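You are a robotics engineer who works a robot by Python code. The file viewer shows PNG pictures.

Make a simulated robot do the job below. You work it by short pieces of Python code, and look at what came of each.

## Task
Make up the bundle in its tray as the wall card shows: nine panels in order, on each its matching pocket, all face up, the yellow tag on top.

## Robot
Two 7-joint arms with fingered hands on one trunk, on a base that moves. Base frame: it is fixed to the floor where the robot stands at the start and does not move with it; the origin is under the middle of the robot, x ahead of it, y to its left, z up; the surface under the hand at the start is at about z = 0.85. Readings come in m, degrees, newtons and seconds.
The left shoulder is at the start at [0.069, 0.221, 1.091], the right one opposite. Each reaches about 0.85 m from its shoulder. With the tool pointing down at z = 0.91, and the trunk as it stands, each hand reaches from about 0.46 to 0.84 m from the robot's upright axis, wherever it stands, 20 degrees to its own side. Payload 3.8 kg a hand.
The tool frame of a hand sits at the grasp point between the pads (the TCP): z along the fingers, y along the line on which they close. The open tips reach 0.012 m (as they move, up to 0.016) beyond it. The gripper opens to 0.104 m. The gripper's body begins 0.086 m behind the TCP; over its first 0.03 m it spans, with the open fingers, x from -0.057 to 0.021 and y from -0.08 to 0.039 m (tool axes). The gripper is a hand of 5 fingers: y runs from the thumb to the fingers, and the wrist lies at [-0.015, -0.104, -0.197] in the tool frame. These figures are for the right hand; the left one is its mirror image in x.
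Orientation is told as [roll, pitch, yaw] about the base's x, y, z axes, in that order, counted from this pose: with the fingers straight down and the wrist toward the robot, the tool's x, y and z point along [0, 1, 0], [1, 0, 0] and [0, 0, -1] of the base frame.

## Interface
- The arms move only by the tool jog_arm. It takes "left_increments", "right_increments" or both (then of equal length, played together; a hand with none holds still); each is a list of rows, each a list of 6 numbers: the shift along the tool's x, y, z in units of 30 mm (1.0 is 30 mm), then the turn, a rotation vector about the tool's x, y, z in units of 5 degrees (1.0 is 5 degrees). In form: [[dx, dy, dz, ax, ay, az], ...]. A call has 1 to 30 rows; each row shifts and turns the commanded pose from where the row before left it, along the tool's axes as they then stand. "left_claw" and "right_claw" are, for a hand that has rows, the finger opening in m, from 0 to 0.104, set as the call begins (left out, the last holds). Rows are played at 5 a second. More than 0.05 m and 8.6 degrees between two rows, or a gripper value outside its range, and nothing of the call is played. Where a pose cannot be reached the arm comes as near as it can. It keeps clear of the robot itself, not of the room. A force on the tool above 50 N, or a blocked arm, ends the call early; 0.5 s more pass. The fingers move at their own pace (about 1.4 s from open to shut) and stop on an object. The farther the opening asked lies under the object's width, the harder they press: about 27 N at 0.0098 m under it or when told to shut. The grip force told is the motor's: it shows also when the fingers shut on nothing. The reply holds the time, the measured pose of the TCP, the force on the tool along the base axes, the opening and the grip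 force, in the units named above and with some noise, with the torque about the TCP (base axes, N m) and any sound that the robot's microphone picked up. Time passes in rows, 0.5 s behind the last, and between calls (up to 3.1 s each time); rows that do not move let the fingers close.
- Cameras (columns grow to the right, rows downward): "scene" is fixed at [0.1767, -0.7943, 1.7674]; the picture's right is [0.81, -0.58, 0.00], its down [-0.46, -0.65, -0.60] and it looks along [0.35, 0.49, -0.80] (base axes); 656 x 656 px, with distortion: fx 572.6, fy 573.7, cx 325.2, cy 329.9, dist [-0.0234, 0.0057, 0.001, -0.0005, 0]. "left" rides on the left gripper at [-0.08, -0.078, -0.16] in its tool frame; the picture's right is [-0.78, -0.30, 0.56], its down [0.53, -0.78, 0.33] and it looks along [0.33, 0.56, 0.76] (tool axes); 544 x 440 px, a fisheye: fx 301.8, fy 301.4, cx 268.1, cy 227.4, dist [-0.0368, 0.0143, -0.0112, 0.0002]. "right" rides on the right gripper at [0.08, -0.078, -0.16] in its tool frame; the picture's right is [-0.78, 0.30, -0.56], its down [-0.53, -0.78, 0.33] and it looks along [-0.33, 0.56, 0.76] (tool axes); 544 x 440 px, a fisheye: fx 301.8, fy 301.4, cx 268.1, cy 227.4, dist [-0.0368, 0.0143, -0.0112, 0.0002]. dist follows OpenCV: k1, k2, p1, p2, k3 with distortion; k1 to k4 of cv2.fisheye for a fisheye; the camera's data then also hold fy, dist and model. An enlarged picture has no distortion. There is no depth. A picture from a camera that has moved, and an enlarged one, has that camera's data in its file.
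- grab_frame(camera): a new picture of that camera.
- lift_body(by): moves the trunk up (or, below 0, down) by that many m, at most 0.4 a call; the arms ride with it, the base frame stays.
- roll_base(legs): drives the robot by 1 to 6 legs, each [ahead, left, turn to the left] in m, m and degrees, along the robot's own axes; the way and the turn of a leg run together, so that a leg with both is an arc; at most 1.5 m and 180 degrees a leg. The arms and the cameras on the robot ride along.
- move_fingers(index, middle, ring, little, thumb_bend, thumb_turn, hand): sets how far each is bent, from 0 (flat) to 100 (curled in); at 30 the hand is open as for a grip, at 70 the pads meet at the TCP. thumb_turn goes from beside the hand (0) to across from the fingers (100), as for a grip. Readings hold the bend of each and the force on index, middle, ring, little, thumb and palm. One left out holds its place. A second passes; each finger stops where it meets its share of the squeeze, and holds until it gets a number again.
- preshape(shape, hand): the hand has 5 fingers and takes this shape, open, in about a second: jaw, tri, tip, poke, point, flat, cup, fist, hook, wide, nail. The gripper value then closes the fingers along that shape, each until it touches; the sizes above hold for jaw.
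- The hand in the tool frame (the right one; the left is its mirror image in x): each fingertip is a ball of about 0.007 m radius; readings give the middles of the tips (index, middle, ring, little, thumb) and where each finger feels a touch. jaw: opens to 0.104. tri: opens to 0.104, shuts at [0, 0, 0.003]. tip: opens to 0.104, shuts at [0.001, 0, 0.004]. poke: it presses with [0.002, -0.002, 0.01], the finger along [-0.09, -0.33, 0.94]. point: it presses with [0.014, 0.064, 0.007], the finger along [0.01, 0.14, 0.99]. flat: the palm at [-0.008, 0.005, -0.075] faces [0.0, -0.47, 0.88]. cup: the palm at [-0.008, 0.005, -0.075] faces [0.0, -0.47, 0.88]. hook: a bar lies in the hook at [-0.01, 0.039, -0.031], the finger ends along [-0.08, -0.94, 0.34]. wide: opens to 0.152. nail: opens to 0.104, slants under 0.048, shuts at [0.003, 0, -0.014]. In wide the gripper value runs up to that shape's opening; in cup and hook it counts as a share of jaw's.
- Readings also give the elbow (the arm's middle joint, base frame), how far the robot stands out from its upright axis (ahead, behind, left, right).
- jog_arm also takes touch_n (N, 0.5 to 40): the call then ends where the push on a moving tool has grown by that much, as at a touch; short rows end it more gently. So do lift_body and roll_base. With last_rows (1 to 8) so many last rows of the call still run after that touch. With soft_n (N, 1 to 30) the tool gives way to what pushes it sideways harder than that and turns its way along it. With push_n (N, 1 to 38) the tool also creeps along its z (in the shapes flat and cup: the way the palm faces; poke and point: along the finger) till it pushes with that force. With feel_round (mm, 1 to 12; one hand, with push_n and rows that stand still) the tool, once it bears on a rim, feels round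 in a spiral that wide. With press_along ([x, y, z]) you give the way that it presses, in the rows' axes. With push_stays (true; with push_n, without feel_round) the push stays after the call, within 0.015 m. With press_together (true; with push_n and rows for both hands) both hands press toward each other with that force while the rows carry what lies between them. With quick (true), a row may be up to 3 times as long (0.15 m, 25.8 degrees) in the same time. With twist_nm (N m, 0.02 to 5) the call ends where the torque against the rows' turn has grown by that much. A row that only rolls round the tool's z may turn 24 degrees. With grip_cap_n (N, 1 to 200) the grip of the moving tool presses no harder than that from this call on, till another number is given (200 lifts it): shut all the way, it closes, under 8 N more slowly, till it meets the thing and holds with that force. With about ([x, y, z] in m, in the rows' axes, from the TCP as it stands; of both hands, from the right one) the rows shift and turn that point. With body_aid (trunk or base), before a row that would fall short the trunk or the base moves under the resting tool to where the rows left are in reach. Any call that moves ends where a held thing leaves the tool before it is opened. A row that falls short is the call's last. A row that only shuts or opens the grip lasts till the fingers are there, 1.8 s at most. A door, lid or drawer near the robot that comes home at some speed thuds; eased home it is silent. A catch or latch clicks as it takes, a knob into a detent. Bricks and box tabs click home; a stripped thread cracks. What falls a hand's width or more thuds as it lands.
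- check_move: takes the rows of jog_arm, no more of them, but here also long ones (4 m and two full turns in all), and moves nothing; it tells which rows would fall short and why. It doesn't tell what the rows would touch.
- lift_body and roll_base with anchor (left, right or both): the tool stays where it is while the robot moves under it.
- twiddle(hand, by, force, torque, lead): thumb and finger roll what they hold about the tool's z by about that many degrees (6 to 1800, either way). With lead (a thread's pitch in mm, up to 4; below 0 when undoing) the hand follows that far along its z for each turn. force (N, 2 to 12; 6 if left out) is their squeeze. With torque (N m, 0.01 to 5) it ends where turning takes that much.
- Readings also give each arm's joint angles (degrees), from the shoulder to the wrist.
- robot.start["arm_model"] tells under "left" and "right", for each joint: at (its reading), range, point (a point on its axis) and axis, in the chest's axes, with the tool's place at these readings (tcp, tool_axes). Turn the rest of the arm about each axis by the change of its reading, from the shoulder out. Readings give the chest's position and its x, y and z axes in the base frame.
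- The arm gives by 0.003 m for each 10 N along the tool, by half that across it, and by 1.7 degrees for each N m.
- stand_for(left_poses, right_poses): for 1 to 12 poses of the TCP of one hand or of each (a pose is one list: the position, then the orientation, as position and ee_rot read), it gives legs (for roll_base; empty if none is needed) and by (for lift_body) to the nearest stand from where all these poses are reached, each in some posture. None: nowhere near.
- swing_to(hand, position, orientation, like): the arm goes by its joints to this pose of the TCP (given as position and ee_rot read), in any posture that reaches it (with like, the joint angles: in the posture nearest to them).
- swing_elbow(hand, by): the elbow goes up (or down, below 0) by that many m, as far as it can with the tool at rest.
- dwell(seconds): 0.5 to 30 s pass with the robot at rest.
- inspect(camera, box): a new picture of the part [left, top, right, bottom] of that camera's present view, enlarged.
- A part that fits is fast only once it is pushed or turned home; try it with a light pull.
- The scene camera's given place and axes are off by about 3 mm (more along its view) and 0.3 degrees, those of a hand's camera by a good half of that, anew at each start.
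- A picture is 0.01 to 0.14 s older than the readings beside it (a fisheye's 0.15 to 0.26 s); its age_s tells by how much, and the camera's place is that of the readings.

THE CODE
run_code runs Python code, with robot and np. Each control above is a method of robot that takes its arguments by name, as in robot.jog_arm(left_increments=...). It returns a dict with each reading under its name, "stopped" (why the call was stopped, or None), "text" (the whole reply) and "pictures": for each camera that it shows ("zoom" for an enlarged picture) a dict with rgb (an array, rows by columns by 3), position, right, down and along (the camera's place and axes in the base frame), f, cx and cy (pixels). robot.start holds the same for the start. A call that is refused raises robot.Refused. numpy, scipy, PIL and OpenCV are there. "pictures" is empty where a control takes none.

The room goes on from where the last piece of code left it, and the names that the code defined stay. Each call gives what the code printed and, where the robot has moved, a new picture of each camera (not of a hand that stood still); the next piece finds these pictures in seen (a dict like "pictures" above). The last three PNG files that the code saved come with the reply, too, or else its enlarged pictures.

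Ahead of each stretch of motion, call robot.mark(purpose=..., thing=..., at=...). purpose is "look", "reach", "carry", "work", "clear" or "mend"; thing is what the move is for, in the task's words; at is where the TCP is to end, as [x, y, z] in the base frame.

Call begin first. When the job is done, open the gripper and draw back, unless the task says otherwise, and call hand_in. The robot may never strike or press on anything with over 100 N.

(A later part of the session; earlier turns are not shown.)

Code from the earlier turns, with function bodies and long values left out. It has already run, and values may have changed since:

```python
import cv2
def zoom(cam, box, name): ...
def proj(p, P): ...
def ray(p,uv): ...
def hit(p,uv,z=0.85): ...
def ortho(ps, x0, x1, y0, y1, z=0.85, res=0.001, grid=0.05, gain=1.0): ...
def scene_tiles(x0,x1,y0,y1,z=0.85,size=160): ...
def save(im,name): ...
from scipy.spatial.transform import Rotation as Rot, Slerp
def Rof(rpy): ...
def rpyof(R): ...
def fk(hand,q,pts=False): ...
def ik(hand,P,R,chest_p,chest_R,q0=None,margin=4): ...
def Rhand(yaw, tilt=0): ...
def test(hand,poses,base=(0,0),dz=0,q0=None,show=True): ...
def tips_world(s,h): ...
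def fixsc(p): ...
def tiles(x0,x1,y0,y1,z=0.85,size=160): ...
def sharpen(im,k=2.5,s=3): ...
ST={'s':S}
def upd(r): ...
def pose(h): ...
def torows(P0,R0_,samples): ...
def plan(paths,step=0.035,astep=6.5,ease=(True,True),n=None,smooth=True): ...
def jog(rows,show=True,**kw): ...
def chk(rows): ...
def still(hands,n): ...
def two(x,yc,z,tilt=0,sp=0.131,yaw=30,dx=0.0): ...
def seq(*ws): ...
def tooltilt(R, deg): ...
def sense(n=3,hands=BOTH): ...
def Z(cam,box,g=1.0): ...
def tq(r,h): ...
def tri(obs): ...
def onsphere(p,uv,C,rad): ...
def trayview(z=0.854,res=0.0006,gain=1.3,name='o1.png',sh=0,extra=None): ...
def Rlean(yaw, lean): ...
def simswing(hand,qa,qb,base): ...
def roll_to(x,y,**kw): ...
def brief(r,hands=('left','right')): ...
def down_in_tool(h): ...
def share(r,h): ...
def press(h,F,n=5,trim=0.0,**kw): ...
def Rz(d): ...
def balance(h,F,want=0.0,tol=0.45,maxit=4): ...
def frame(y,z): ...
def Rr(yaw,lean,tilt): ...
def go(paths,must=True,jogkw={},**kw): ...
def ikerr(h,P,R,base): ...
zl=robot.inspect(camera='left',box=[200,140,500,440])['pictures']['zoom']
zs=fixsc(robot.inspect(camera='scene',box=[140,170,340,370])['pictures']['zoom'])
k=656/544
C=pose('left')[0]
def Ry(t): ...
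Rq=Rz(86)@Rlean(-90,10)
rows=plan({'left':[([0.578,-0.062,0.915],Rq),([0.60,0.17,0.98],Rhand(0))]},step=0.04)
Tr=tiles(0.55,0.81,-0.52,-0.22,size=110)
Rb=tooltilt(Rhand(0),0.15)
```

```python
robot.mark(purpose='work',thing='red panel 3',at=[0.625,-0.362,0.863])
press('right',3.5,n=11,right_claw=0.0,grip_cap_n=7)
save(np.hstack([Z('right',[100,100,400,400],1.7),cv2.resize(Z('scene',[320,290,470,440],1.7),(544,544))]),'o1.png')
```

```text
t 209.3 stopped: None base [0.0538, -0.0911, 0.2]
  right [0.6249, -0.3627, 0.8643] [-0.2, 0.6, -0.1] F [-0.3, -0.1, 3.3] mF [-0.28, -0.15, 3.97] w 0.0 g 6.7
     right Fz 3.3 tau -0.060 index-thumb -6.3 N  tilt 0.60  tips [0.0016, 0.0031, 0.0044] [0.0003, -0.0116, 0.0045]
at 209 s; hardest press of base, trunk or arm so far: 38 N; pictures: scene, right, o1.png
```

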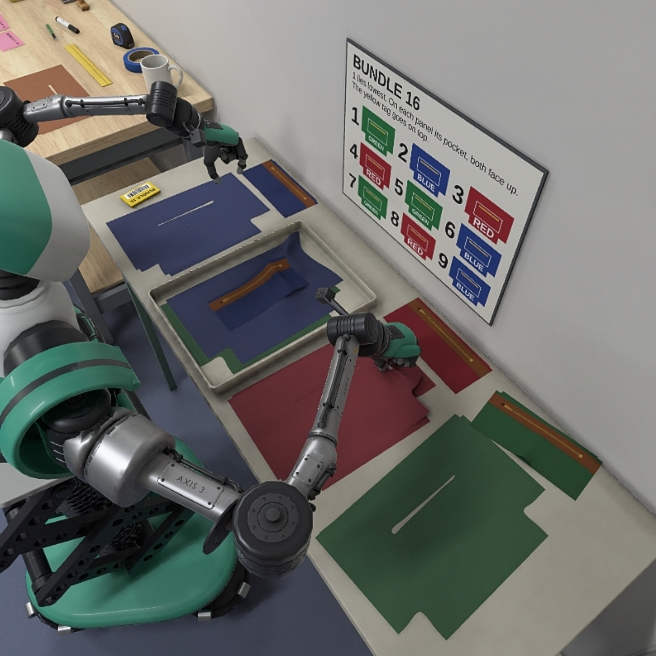

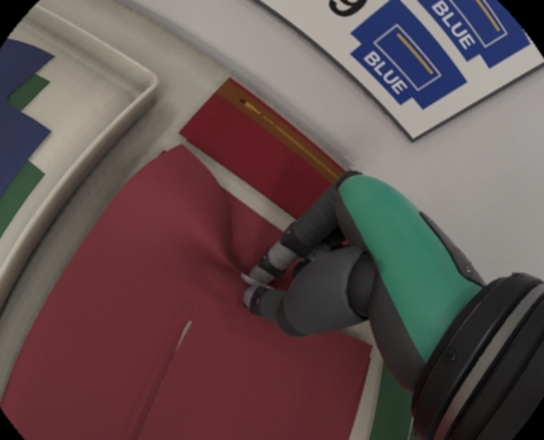

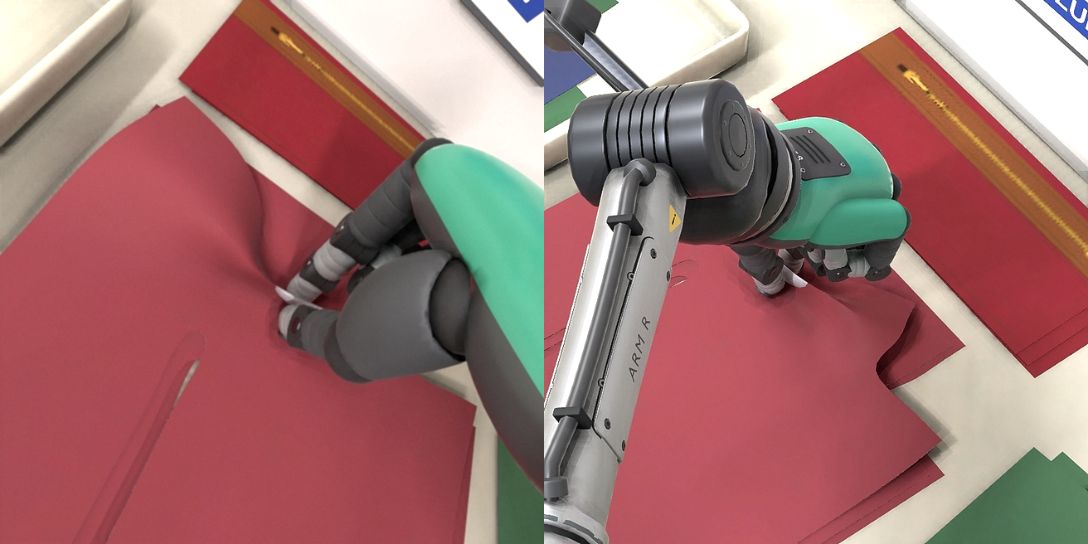

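```python
robot.mark(purpose='carry',thing='red panel 3',at=[0.63,-0.078,0.89])
r=go({'right':[([0.615,-0.361,0.93],Rhand(0,2)),([0.565,-0.361,1.03],Rhand(0,8)),([0.48,-0.355,1.13],Rhand(0,14)),([0.435,-0.31,1.19],Rhand(0,16)),([0.425,-0.18,1.195],Rhand(0,16)),([0.425,-0.078,1.185],Rhand(0,16))]},step=0.032)
share(r,'right')
save(np.hstack([Z('right',[40,140,340,440],1.8),cv2.resize(Z('scene',[100,150,380,430],1.7),(544,544))]),'o1.png')
```

```text
t 214.9 stopped: None base [0.0538, -0.0911, 0.2]
  right [0.4258, -0.0771, 1.1849] [0.2, -15.7, -0.1] F [-0.3, -0.1, -0.4] mF None w 0.0 g 6.6
     right Fz -0.4 tau -0.010 index-thumb -1.5 N  tilt -15.70  tips [0.0015, 0.0042, 0.0041] [-0.0001, -0.0105, 0.0041]
at 215 s; hardest press of base, trunk or arm so far: 38 N; pictures: scene, right, o1.png
```

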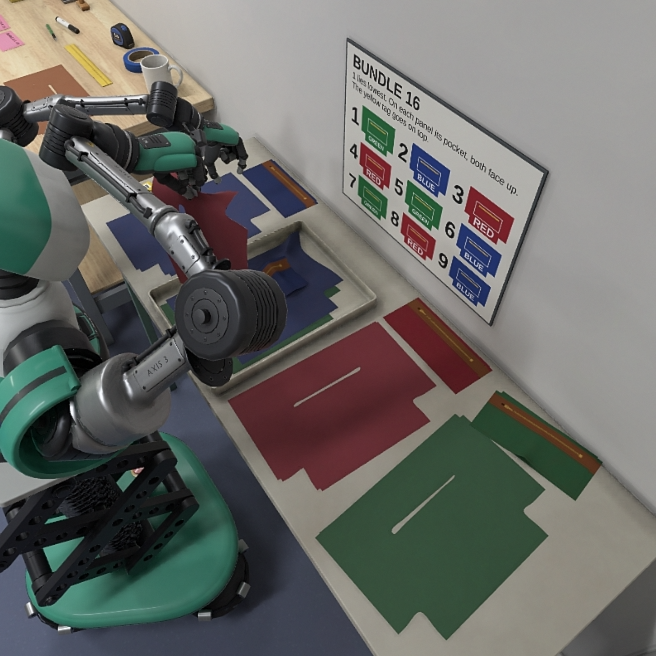

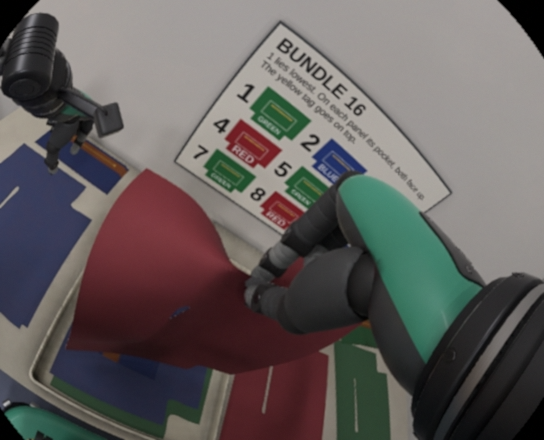

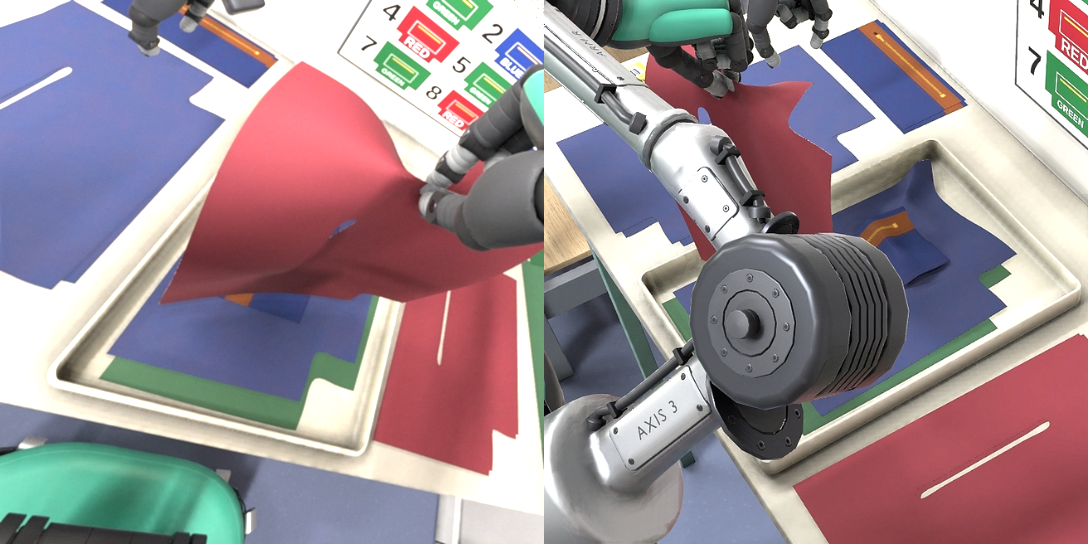

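```python
zr=robot.inspect(camera='right',box=[40,140,340,440])['pictures']['zoom']
C=pose('right')[0]
for n,a,rad in (('nearleft',(160,303),0.30),('mid',(262,292),0.28),('A',(348,300),0.29),('B',(403,302),0.266)):
    X=onsphere(zr,a,C,rad); print(n,np.round(X,3),np.round(X-C,3))
gl=robot.grab_frame(camera='left')['pictures']['left']
save(np.hstack([Z('right',[50,280,270,440],2.2),cv2.resize(gl['rgb'],(673,544))]),'o1.png')
```

```text
nearleft [0.39  0.02  0.903] [-0.035  0.097 -0.282]
mid [ 0.426 -0.054  0.906] [-0.     0.023 -0.279]
A [ 0.45  -0.149  0.905] [ 0.024 -0.072 -0.28 ]
B [ 0.455 -0.199  0.95 ] [ 0.029 -0.121 -0.235]
at 217 s; hardest press of base, trunk or arm so far: 38 N; pictures: o1.png
```

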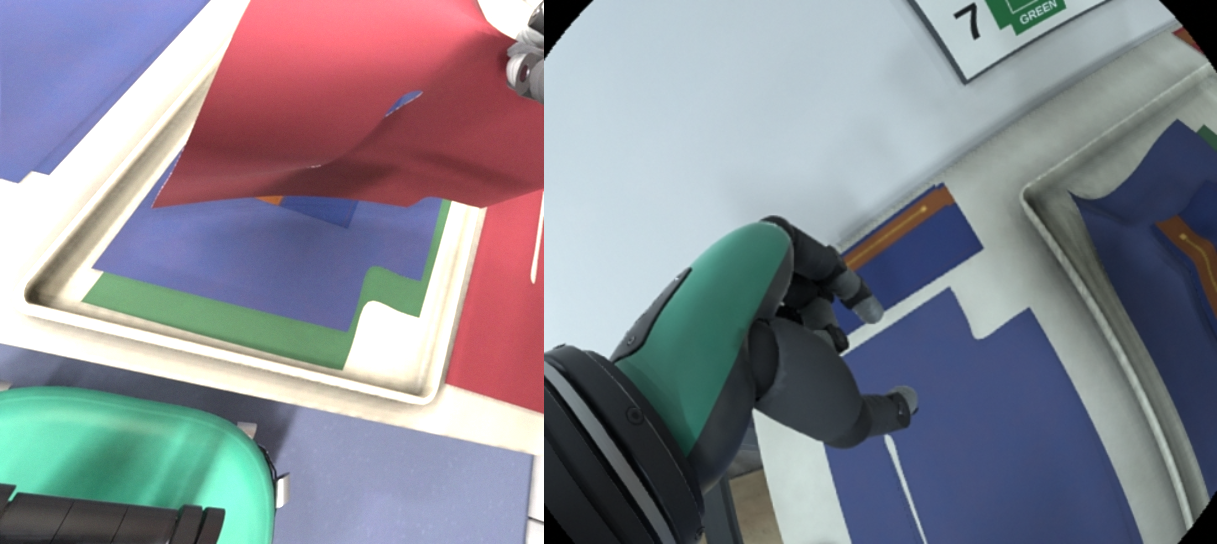

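```python
print(ST['s']['right_joint angles'],ST['s']['right_elbow'])
for x,t in ((0.35,10),(0.36,5),(0.37,0),(0.37,10),(0.385,0),(0.385,-5)):
    rows=plan({'right':[([x,-0.079,1.17],Rhand(-17,t)),([x,-0.079,1.14],Rhand(-17,t)),([x+0.08,-0.079,1.12],Rhand(-15,t))]},step=0.025)
    print(x,t,chk(rows).split('\n')[0][:250])
```

```text
[143.2, 26.0, -74.7, 119.5, 86.2, -103.9, 92.0] [0.3195, -0.412, 1.2847]
0.35 10 right hand would fall short: row 2, 3, 4, 5, 6 (row 2: the arm would meet the robot's body; short by 0.005 m and 1.0 degrees; another posture of the arm reaches the last pose; with body_aid the robot looks for a place from which the rows are in reach
0.36 5 right hand would fall short: row 5, 6 (row 5: the arm would meet the robot's body; short by 0.021 m and 1.0 degrees; another posture of the arm reaches the last pose; with body_aid the robot looks for a place from which the rows are in reach)
0.37 0 every row is in reach
0.37 10 right hand would fall short: row 3, 4, 5, 6 (row 3: the arm would meet the robot's body; short by 0.012 m and 4.0 degrees; another posture of the arm reaches the last pose; with body_aid the robot looks for a place from which the rows are in reach)
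0.385 0 every row is in reach
0.385 -5 every row is in reach
at 217 s; hardest press of base, trunk or arm so far: 38 N; pictures: scene
```

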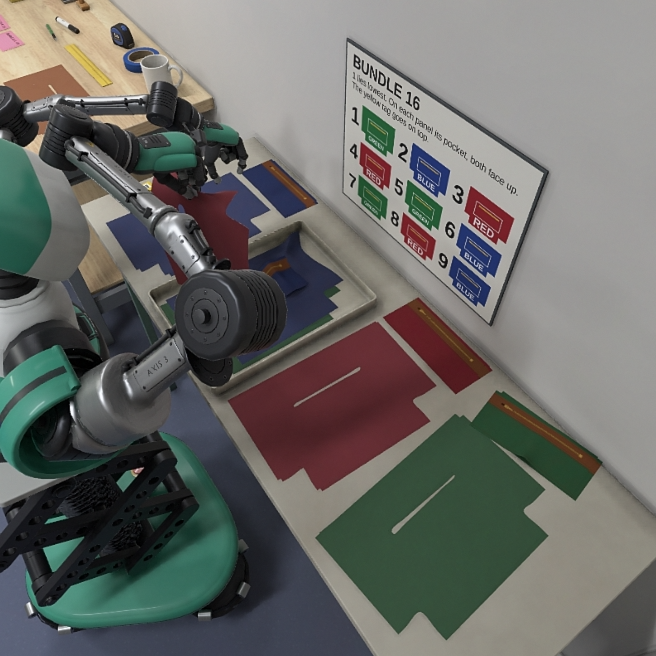

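```python
r=go({'right':[([0.372,-0.079,1.16],Rhand(-17,0))]},step=0.02,astep=5)
r=upd(robot.dwell(seconds=0.6))
zr=robot.inspect(camera='right',box=[40,140,340,440])['pictures']['zoom']
save(np.hstack([np.clip(zr['rgb']*2.0,0,255).astype(np.uint8),cv2.resize(Z('scene',[100,150,380,430],1.7),(544,544))]),'o1.png')
save(ortho(zr,0.28,0.6,-0.28,0.12,z=0.88,res=0.0006,gain=2.0,grid=0.02),'o2.png')
```

```text
t 218.7 stopped: None base [0.0538, -0.0911, 0.2]
  right [0.3718, -0.0816, 1.1599] [-0.1, -0.1, -16.8] F [-0.2, -0.6, -0.6] mF None w 0.0 g 7.4
at 220 s; hardest press of base, trunk or arm so far: 38 N; pictures: scene, right, o1.png, o2.png
```

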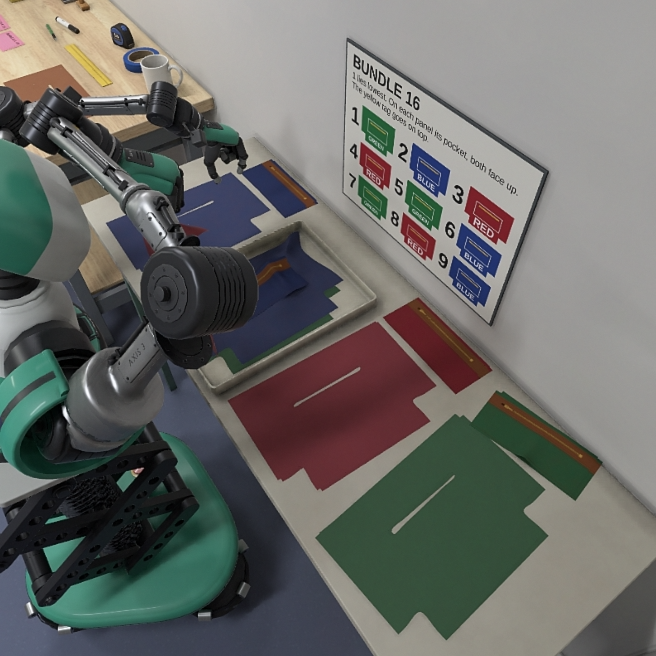

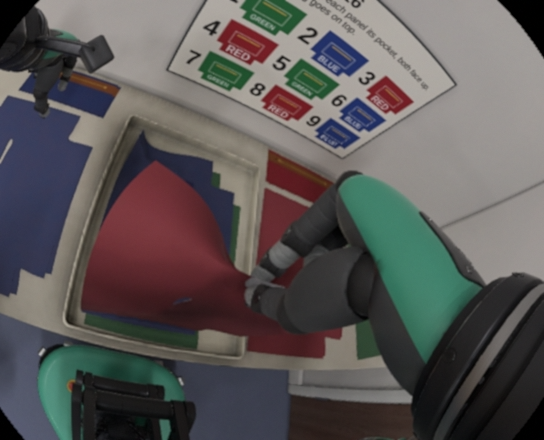

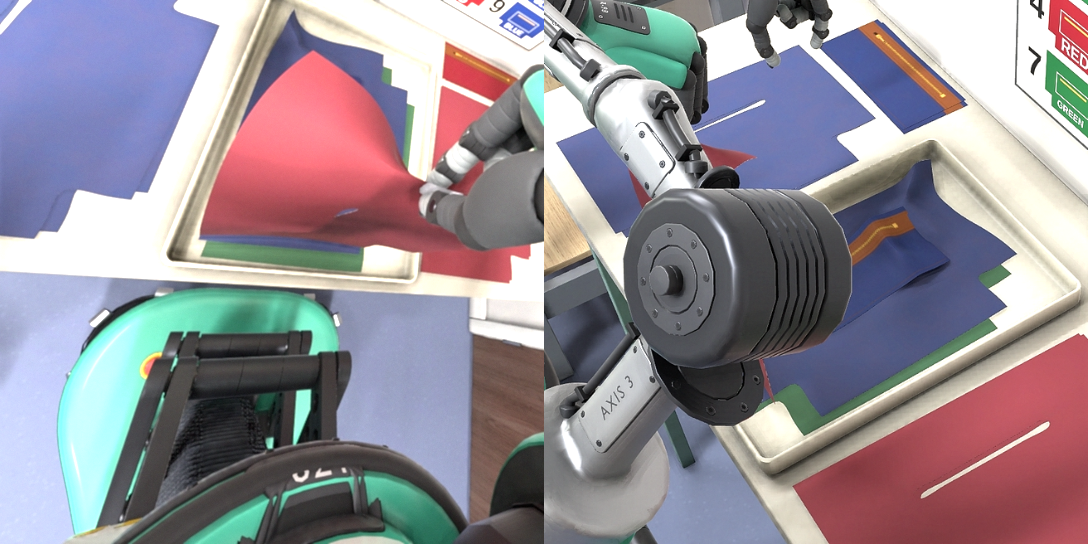

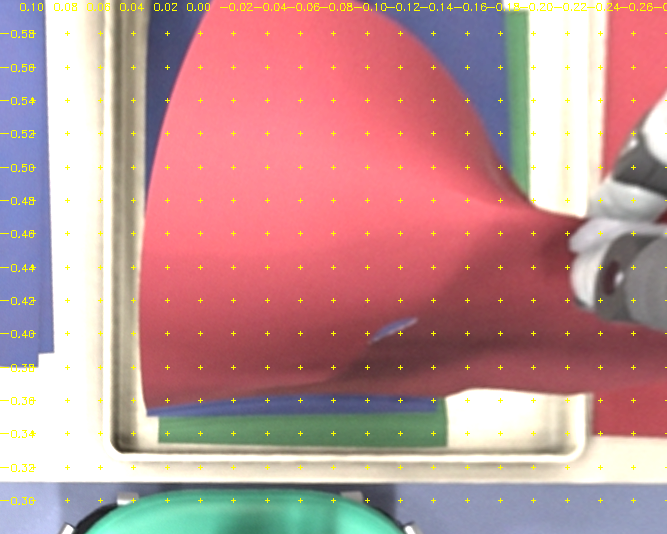

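```python
r=go({'right':[([0.378,-0.081,1.135],Rhand(-17,0)),([0.43,-0.081,1.12],Rhand(-16,0)),([0.49,-0.08,1.082],Rhand(-14,0)),([0.56,-0.079,1.018],Rhand(-10,0))]},step=0.026)
zr=robot.inspect(camera='right',box=[0,140,300,440])['pictures']['zoom']
save(np.hstack([np.clip(zr['rgb']*1.8,0,255).astype(np.uint8),cv2.resize(Z('scene',[130,170,380,420],1.6),(544,544))]),'o1.png')
T=trayview(z=0.86,gain=1.4,name='o2.png')
```

```text
t 222.2 stopped: None base [0.0538, -0.0911, 0.2]
  right [0.5604, -0.0772, 1.017] [0.2, 0.1, -10.5] F [-0.1, 0.4, -0.3] mF None w 0.0 g 6.8
at 223 s; hardest press of base, trunk or arm so far: 38 N; pictures: scene, right, o1.png, o2.png
```

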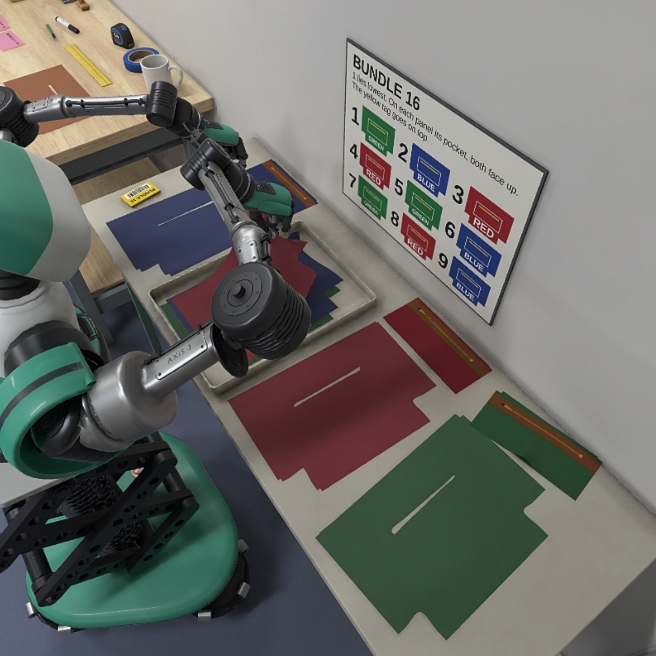

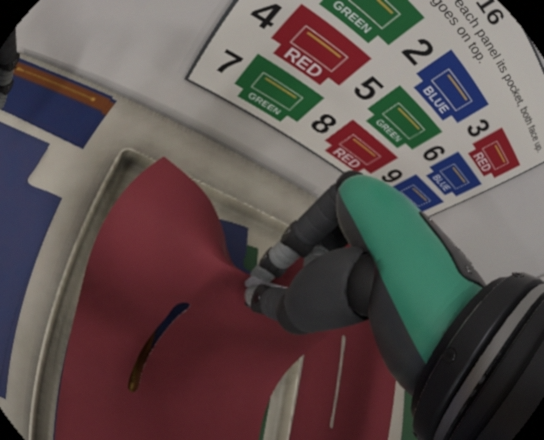

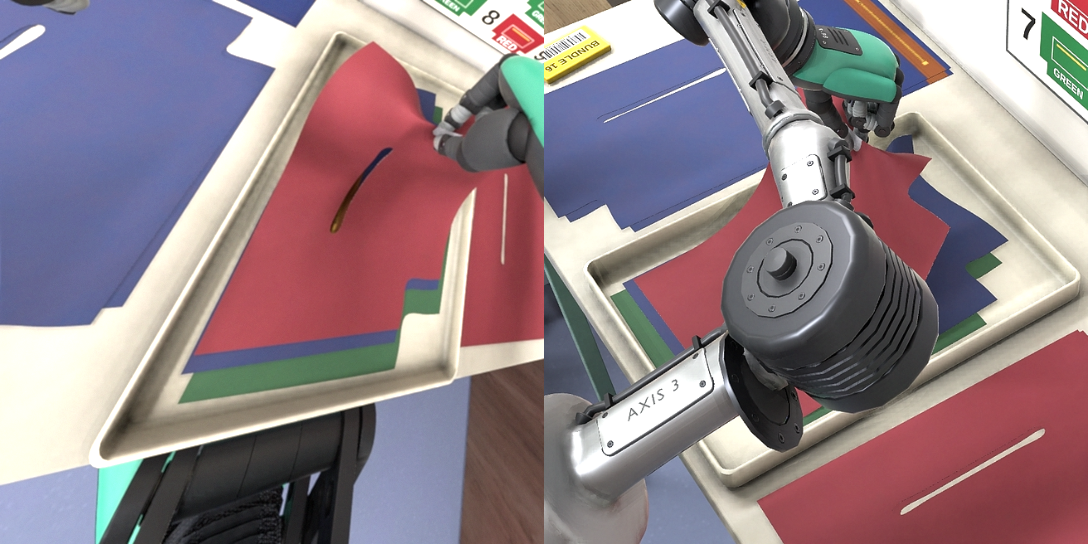

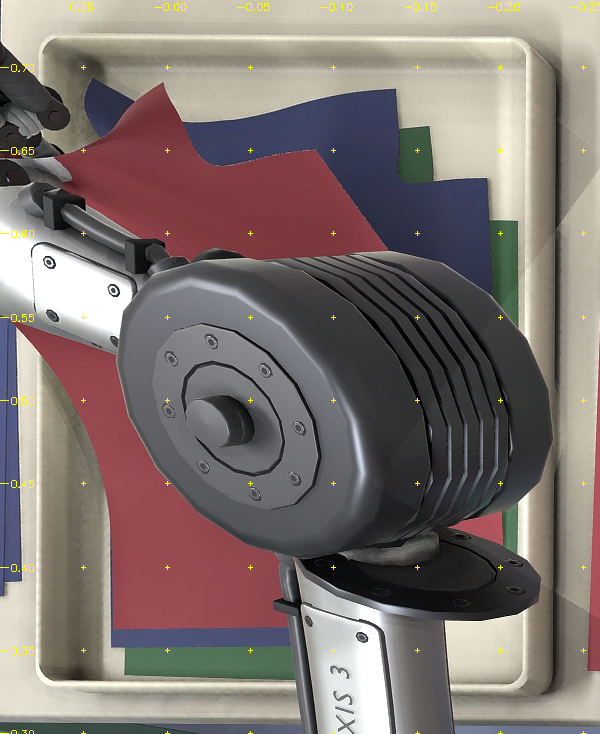

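```python
r=go({'right':[([0.605,-0.079,0.945],Rhand(-6,0)),([0.628,-0.079,0.895],Rhand(-4,0))]},step=0.026)
robot.mark(purpose='clear',thing='red panel 3',at=[0.70,-0.40,0.95])
rows=plan({'right':[([0.634,-0.082,0.925],Rhand(-5,0)),([0.66,-0.25,0.975],Rlean(-50,15)),([0.71,-0.415,0.935],Rlean(-90,25))]},step=0.04,astep=7.5)
rows['right']=[[0.]*6]*3+rows['right']; print(chk(rows)[:200])
r=jog(rows,right_claw=0.04); print(r['right_joint angles'])
T=trayview(z=0.863,gain=1.4)
zr=robot.inspect(camera='right',box=[60,160,340,440])['pictures']['zoom']
save(sharpen(ortho(zr,0.66,0.81,-0.51,-0.24,z=0.853,res=0.0003,grid=0.02,gain=1.8),1.5),'o2.png')
```

```text
t 224.7 stopped: None base [0.0538, -0.0911, 0.2]
  right [0.6286, -0.0808, 0.8965] [0.0, 0.0, -3.8] F [-0.2, -0.4, -0.6] mF None w 0.0 g 7.0
every row is in reach
right fingertips at the last pose, as now bent (base frame): [[0.714, -0.418, 0.933], [0.677, -0.411, 0.986], [0.66, -0.409, 0.985], [0.647, -0.408, 0.985], [0.712, -0.404, 0.932
t 229.7 stopped: None base [0.0538, -0.0911, 0.2]
  right [0.71, -0.4148, 0.936] [25.2, -0.2, -90.0] F [0.3, -0.1, -0.8] mF None w 0.0392 g 0.1
[120.6, 43.5, -114.6, 86.6, 61.4, -89.2, 141.8]
at 230 s; hardest press of base, trunk or arm so far: 38 N; pictures: scene, right, o1.png, o2.png
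```

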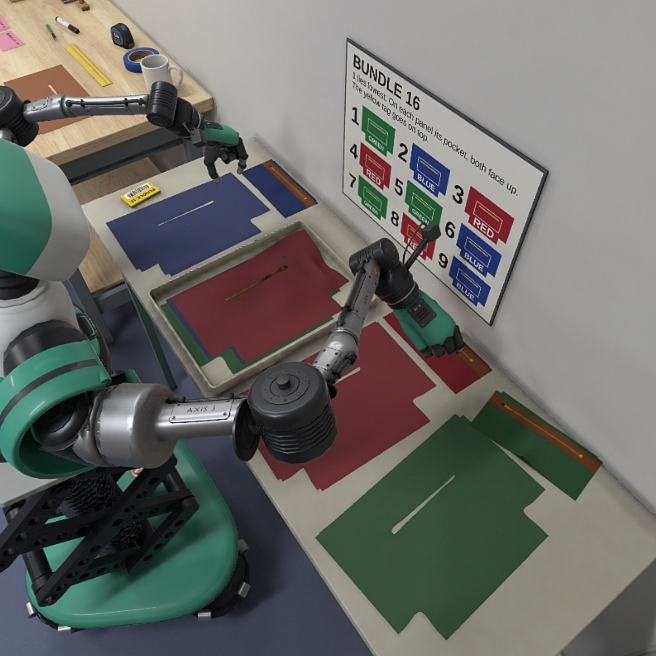

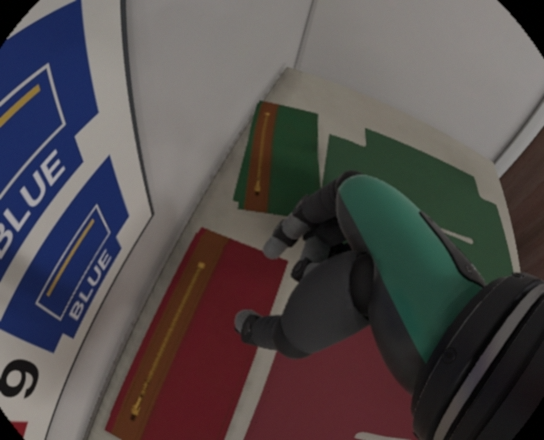

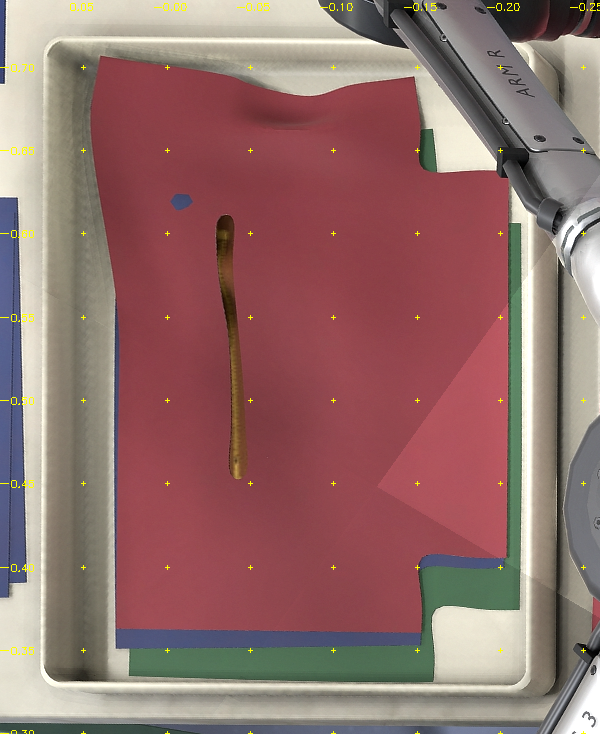

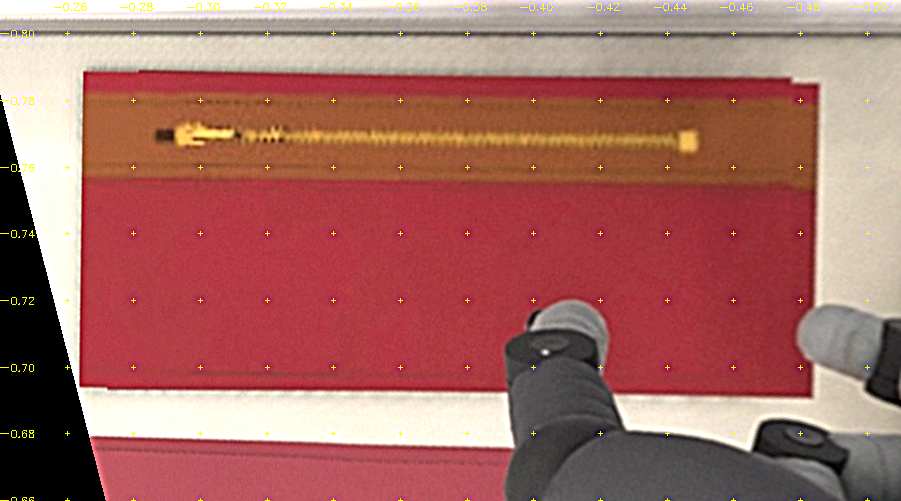

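```python
def balance(h,F,tol=0.65,maxit=2):
    Fz,d,a=press(h,F,n=6)
    mf=ST['s'].get(h+'_mean force',[0,0,0])[2]
    if Fz<0.55*F or mf<0.15*F: Fz,d,a=press(h,F,n=3)
    last=0
    for i in range(maxit):
        q=d/max(Fz,0.9*F)
        if abs(q)<tol: break
        tr=np.sign(q)*(0.22 if abs(q)>0.85 else 0.12)
        if last*tr<0: tr=-last/2
        Fz,d,a=press(h,F,n=4,trim=float(tr)); last=tr
    return Fz,d
robot.mark(purpose='reach',thing='red pocket 3',at=[0.738,-0.429,0.863])
Rp=tooltilt(Rlean(-90.5,25),-0.2)
r=go({'right':[([0.733,-0.427,0.89],Rp),([0.738,-0.429,0.866],Rp)]},step=0.03,jogkw=dict(grip_cap_n=6))
Fz,d=balance('right',2.5)
```

```text
t 231.1 stopped: None base [0.0538, -0.0911, 0.2]
  right [0.7365, -0.4297, 0.865] [25.0, -0.2, -90.5] F [0.4, 0.8, 0.2] mF None w 0.0392 g 0.1
t 232.9 stopped: None base [0.0538, -0.0911, 0.2]
  right [0.7373, -0.4296, 0.8622] [25.1, -0.1, -90.5] F [-0.1, 0.3, 3.3] mF [-0.43, 0.13, 1.94] w 0.0392 g 0.1
     right Fz 3.3 tau 0.030 index-thumb 1.1 N  tilt -0.10  tips [0.0004, 0.0276, 0.0045] [0.0, -0.0285, 0.0031]
at 233 s; hardest press of base, trunk or arm so far: 38 N; pictures: scene, right
```

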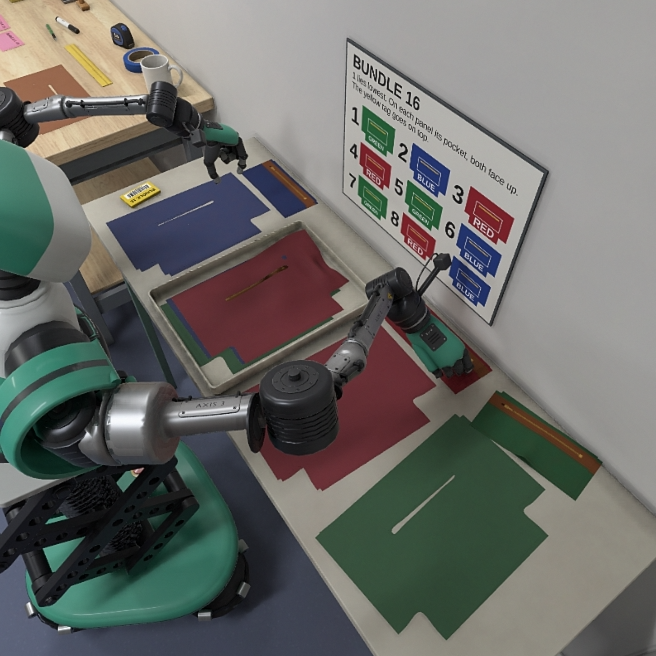

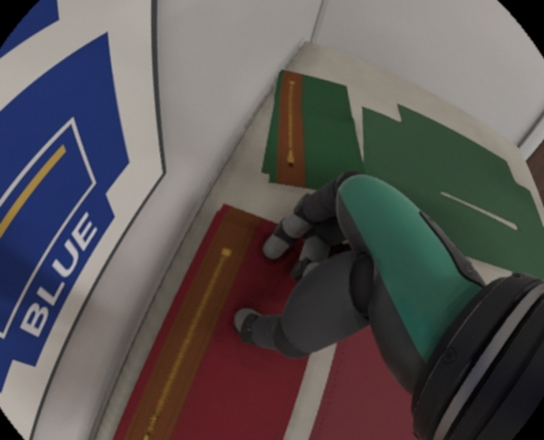

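```python
robot.mark(purpose='work',thing='red pocket 3',at=[0.737,-0.43,0.862])
press('right',2.5,n=9,right_claw=0.0,grip_cap_n=6)
save(np.hstack([Z('right',[110,160,390,440],1.8),cv2.resize(Z('scene',[385,295,505,415],1.7),(544,544))]),'o1.png')
```

```text
t 235.2 stopped: None base [0.0538, -0.0911, 0.2]
  right [0.7389, -0.4279, 0.8633] [25.1, -0.2, -90.6] F [1.3, -0.2, 3.0] mF [0.25, -0.22, 2.99] w 0.0 g 6.1
     right Fz 3.0 tau -0.030 index-thumb -3.1 N  tilt -0.20  tips [0.0014, 0.0045, 0.0042] [0.0015, -0.0098, 0.0044]
at 235 s; hardest press of base, trunk or arm so far: 38 N; pictures: scene, right, o1.png
```

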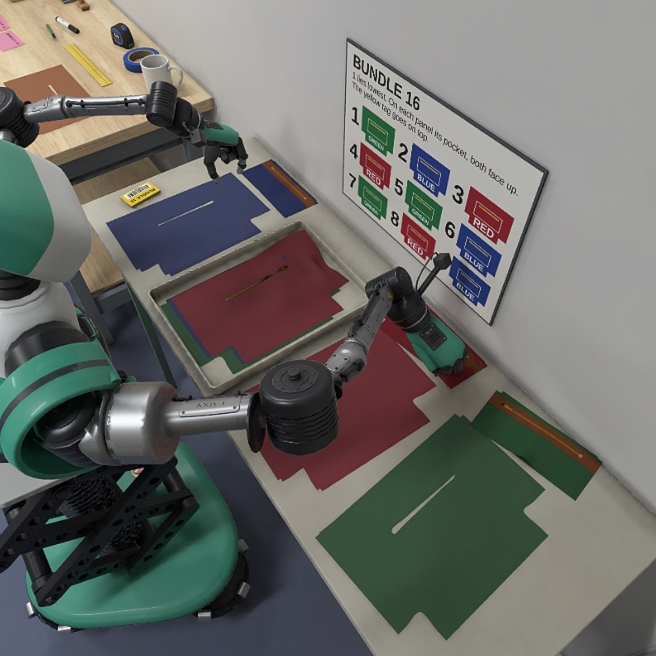

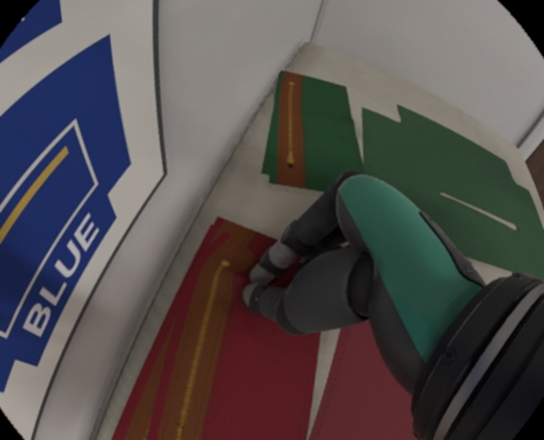

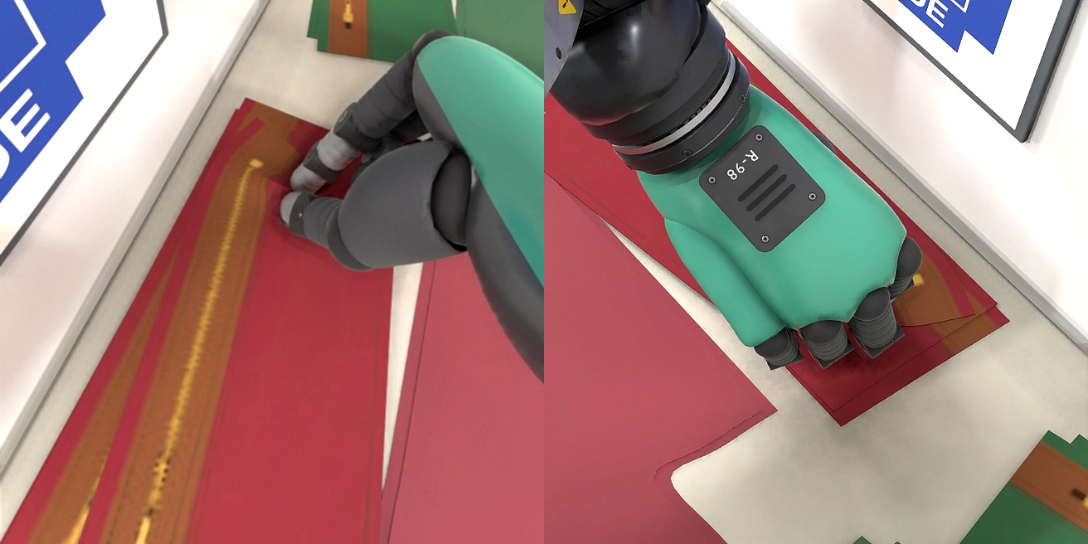

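```python
robot.mark(purpose='carry',thing='red pocket 3',at=[0.575,-0.068,0.895])
r=go({'right':[([0.734,-0.412,0.93],Rlean(-90,25)),([0.71,-0.36,1.01],Rlean(-82,25)),([0.65,-0.28,1.07],Rz(25)@Rlean(-90,23)),([0.53,-0.15,1.08],Rz(58)@Rlean(-90,20)),([0.445,-0.068,1.055],Ry(5)@Rz(80)@Rlean(-90,18))]},step=0.035,astep=7)
share(r,'right'); print(r['right_joint angles'])
zr=robot.inspect(camera='right',box=[60,160,340,440])['pictures']['zoom']
zs=fixsc(robot.inspect(camera='scene',box=[140,170,340,370])['pictures']['zoom'])
save(np.hstack([np.clip(zr['rgb']*2.0,0,255).astype(np.uint8),cv2.resize(np.clip(zs['rgb']*1.7,0,255).astype(np.uint8),(544,544))]),'o1.png')
```

```text
t 239.4 stopped: None base [0.0538, -0.0911, 0.2]
  right [0.4441, -0.0702, 1.0549] [18.8, -4.5, -10.1] F [-0.3, -0.3, -0.4] mF None w 0.0 g 6.0
     right Fz -0.4 tau 0.002 index-thumb 0.1 N  tilt -4.50  tips [0.0014, 0.0045, 0.0042] [-0.0006, -0.0092, 0.0036]
[137.9, 35.1, -90.4, 133.9, 80.0, -83.2, 117.9]
at 240 s; hardest press of base, trunk or arm so far: 38 N; pictures: scene, right, o1.png
```

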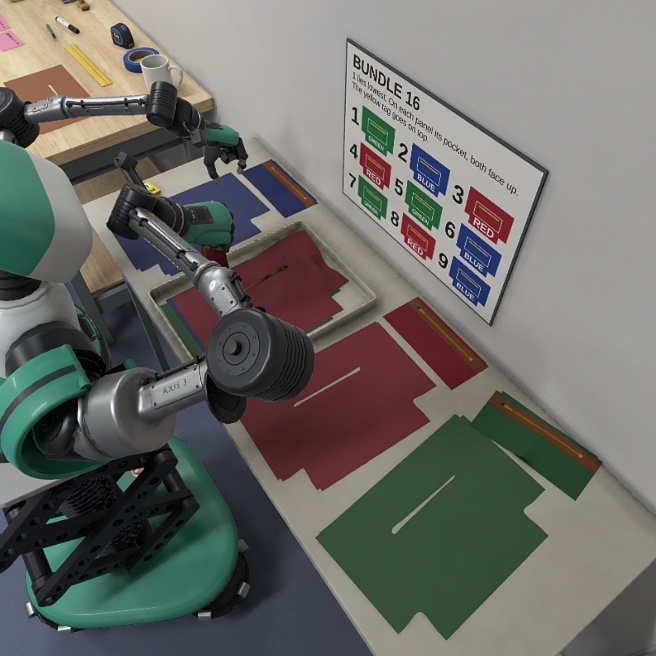

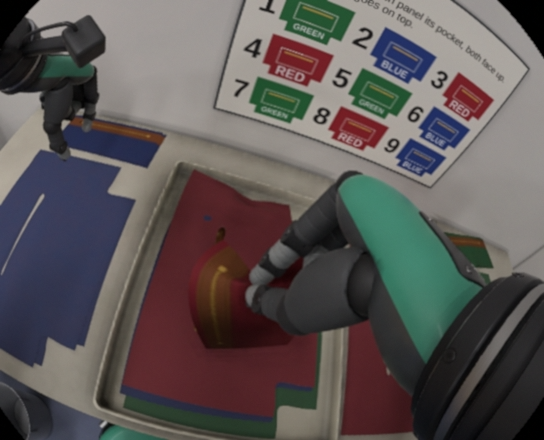

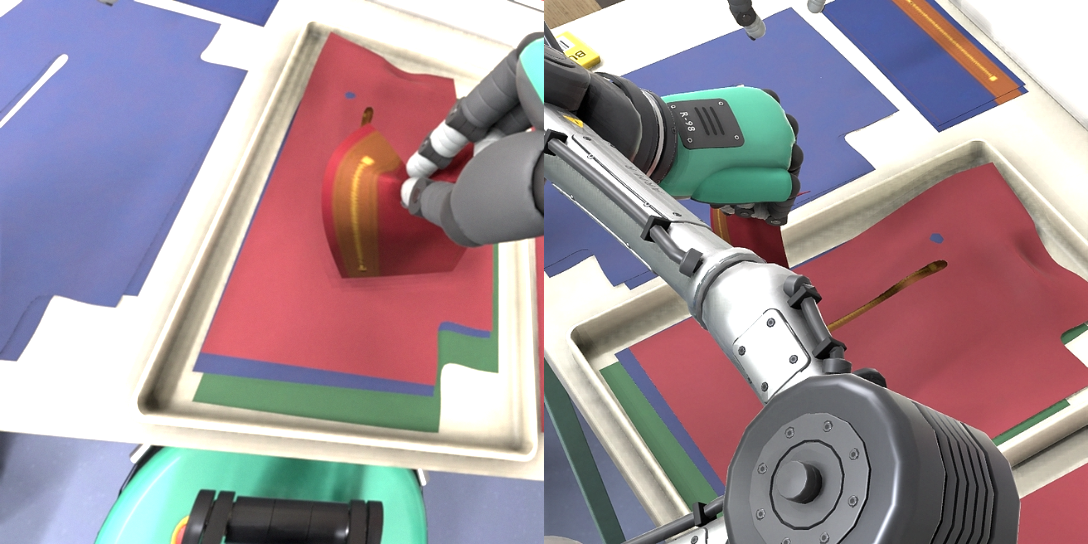

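```python
def hang(p,a,b,h,width=0.094):
    C=pose(h)[0]; best=None
    for z in np.arange(C[2]-0.32,C[2]-0.1,0.001):
        A=hit(p,a,z); B=hit(p,b,z); e=abs(np.linalg.norm(A-B)-width)
        if best is None or e<best[0]: best=(e,A,B)
    _,A,B=best; M=(A+B)/2; ang=np.degrees(np.arctan2(B[0]-A[0],A[1]-B[1]))
    print('left',np.round(A,3),'right',np.round(B,3),'mid-rel',np.round(M-C,3),'len %.3f'%np.linalg.norm(M-C),'turned %.1f'%ang); return M-C,ang
hang(zr,(342,277),(455,272),'right')
C=pose('right')[0]
for a in ((342,277),(455,272)): print(np.round(onsphere(zr,a,C,0.16)-C,3))
```

```text
left [ 0.417 -0.051  0.905] right [ 0.436 -0.143  0.905] mid-rel [-0.017 -0.027 -0.15 ] len 0.153 turned 12.0
[-0.026  0.019 -0.157]
[-0.009 -0.07  -0.143]
at 240 s; hardest press of base, trunk or arm so far: 38 N; pictures: none, as the robot has not moved
```

```python
Rq=Rz(70)@Rlean(-90,24)
r=go({'right':[([0.438,-0.056,1.014],Ry(3)@Rq),([0.49,-0.058,0.99],Rq),([0.545,-0.062,0.942],Rz(3)@Rq),([0.573,-0.064,0.897],Rz(6)@Rq)]},step=0.024)
robot.mark(purpose='clear',thing='red pocket 3',at=[0.62,-0.36,0.93])
rows=plan({'right':[([0.58,-0.068,0.925],Rz(6)@Rq),([0.60,-0.24,0.97],Rlean(-5,10)),([0.618,-0.355,0.925],Rhand(0))]},step=0.04,astep=7.5)
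rows['right']=[[0.]*6]*3+rows['right']; print(chk(rows)[:200])
r=jog(rows,right_claw=0.05); print(r['right_joint angles'])
T=trayview(z=0.866,gain=1.4)
zr=robot.inspect(camera='right',box=[60,100,400,440])['pictures']['zoom']
save(sharpen(ortho(zr,0.55,0.81,-0.51,-0.22,z=0.852,res=0.0003,grid=0.02,gain=1.8),2.5),'o2.png')
```

```text
t 242.8 stopped: None base [0.0538, -0.0911, 0.2]
  right [0.5734, -0.0633, 0.8972] [24.0, -0.5, -14.2] F [0.2, 0.0, -0.2] mF None w 0.0 g 5.5
every row is in reach
right fingertips at the last pose, as now bent (base frame): [[0.624, -0.353, 0.921], [0.617, -0.364, 0.984], [0.617, -0.38, 0.991], [0.616, -0.392, 0.996], [0.61, -0.356, 0.922]
t 247.0 stopped: None base [0.0538, -0.0911, 0.2]
  right [0.6211, -0.3564, 0.925] [0.5, 0.1, 0.3] F [-1.4, 0.2, -0.5] mF None w 0.05 g 0.1
[128.3, 66.6, -116.1, 110.7, 72.0, -58.5, 50.2]
at 247 s; hardest press of base, trunk or arm so far: 38 N; pictures: scene, right, o1.png, o2.png
```

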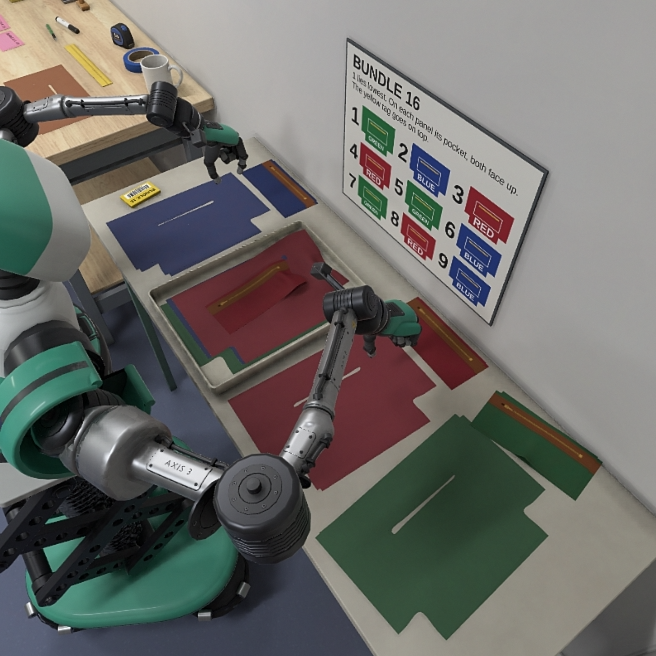

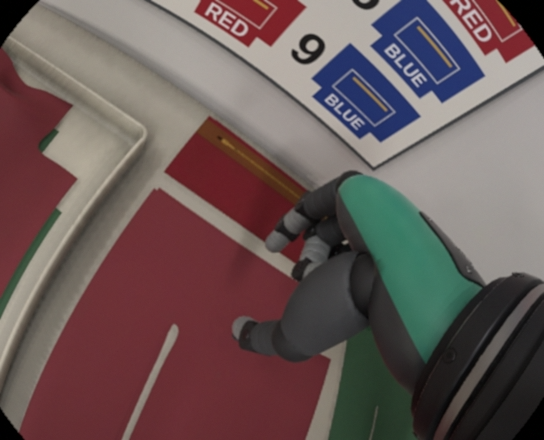

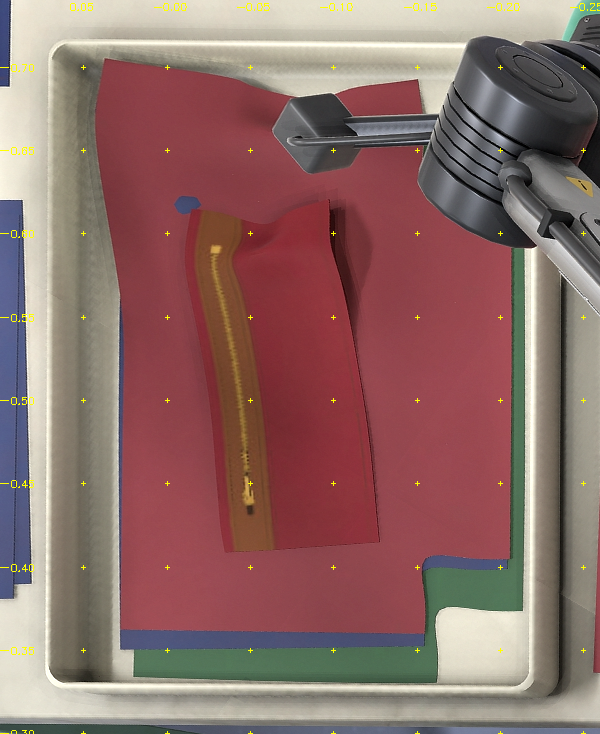

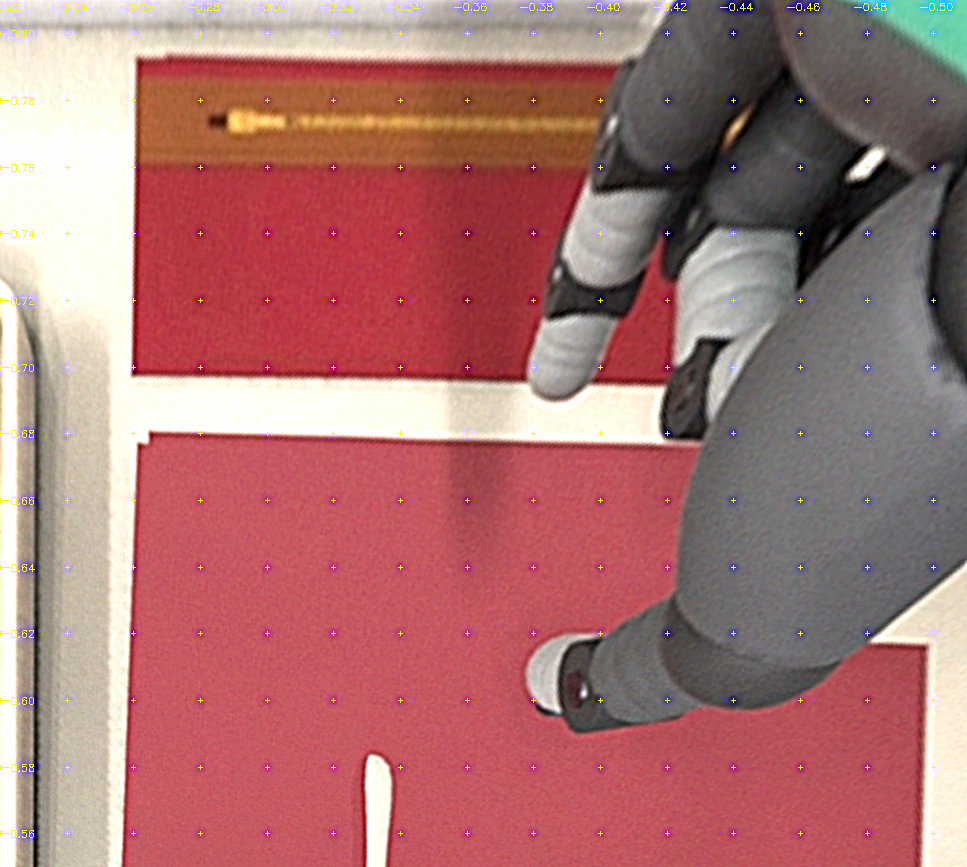

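```python
def pinch(h,thing,P,R,F,w,cap,n,via=None,zabove=0.004):
    P=np.array(P,float)
    robot.mark(purpose='reach',thing=thing,at=[float(v) for v in P])
    wp=(via or [])+[(P+[0,0,0.028],R),(P+[0,0,zabove],R)]
    go({h:wp},step=0.032,astep=7.5,jogkw={h+'_claw':w,'grip_cap_n':cap})
    balance(h,F)
    robot.mark(purpose='work',thing=thing,at=[float(v) for v in P])
    press(h,F,n=n,**{h+'_claw':0.0},grip_cap_n=cap)
pinch('right','red panel 4',[0.632,-0.371,0.862],tooltilt(Rhand(-0.5),0.35),3.5,0.05,7,11)
save(np.hstack([Z('right',[100,100,400,400],1.7),cv2.resize(Z('scene',[320,290,470,440],1.7),(544,544))]),'o1.png')
```

```text
t 248.3 stopped: None base [0.0538, -0.0911, 0.2]
  right [0.6315, -0.3727, 0.8673] [0.0, 0.5, -0.4] F [-0.3, 0.6, -0.1] mF None w 0.05 g 0.1
t 249.8 stopped: None base [0.0538, -0.0911, 0.2]
  right [0.633, -0.3705, 0.8628] [0.0, 0.4, -0.4] F [0.0, 0.1, 5.8] mF [-0.27, -0.34, 1.81] w 0.0503 g 0.1
     right Fz 5.8 tau -0.050 index-thumb -1.3 N  tilt 0.40  tips [-0.0002, 0.0317, 0.0049] [0.0004, -0.0343, 0.0025]
t 252.6 stopped: None base [0.0538, -0.0911, 0.2]
  right [0.6333, -0.3707, 0.8629] [0.0, 0.4, -0.5] F [-0.3, 0.2, 4.2] mF [-0.4, 0.12, 4.16] w 0.0001 g 6.7
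     right Fz 4.2 tau -0.050 index-thumb -4.3 N  tilt 0.40  tips [0.0022, 0.0026, 0.0043] [-0.0004, -0.0118, 0.0039]
at 253 s; hardest press of base, trunk or arm so far: 38 N; pictures: scene, right, o1.png
```

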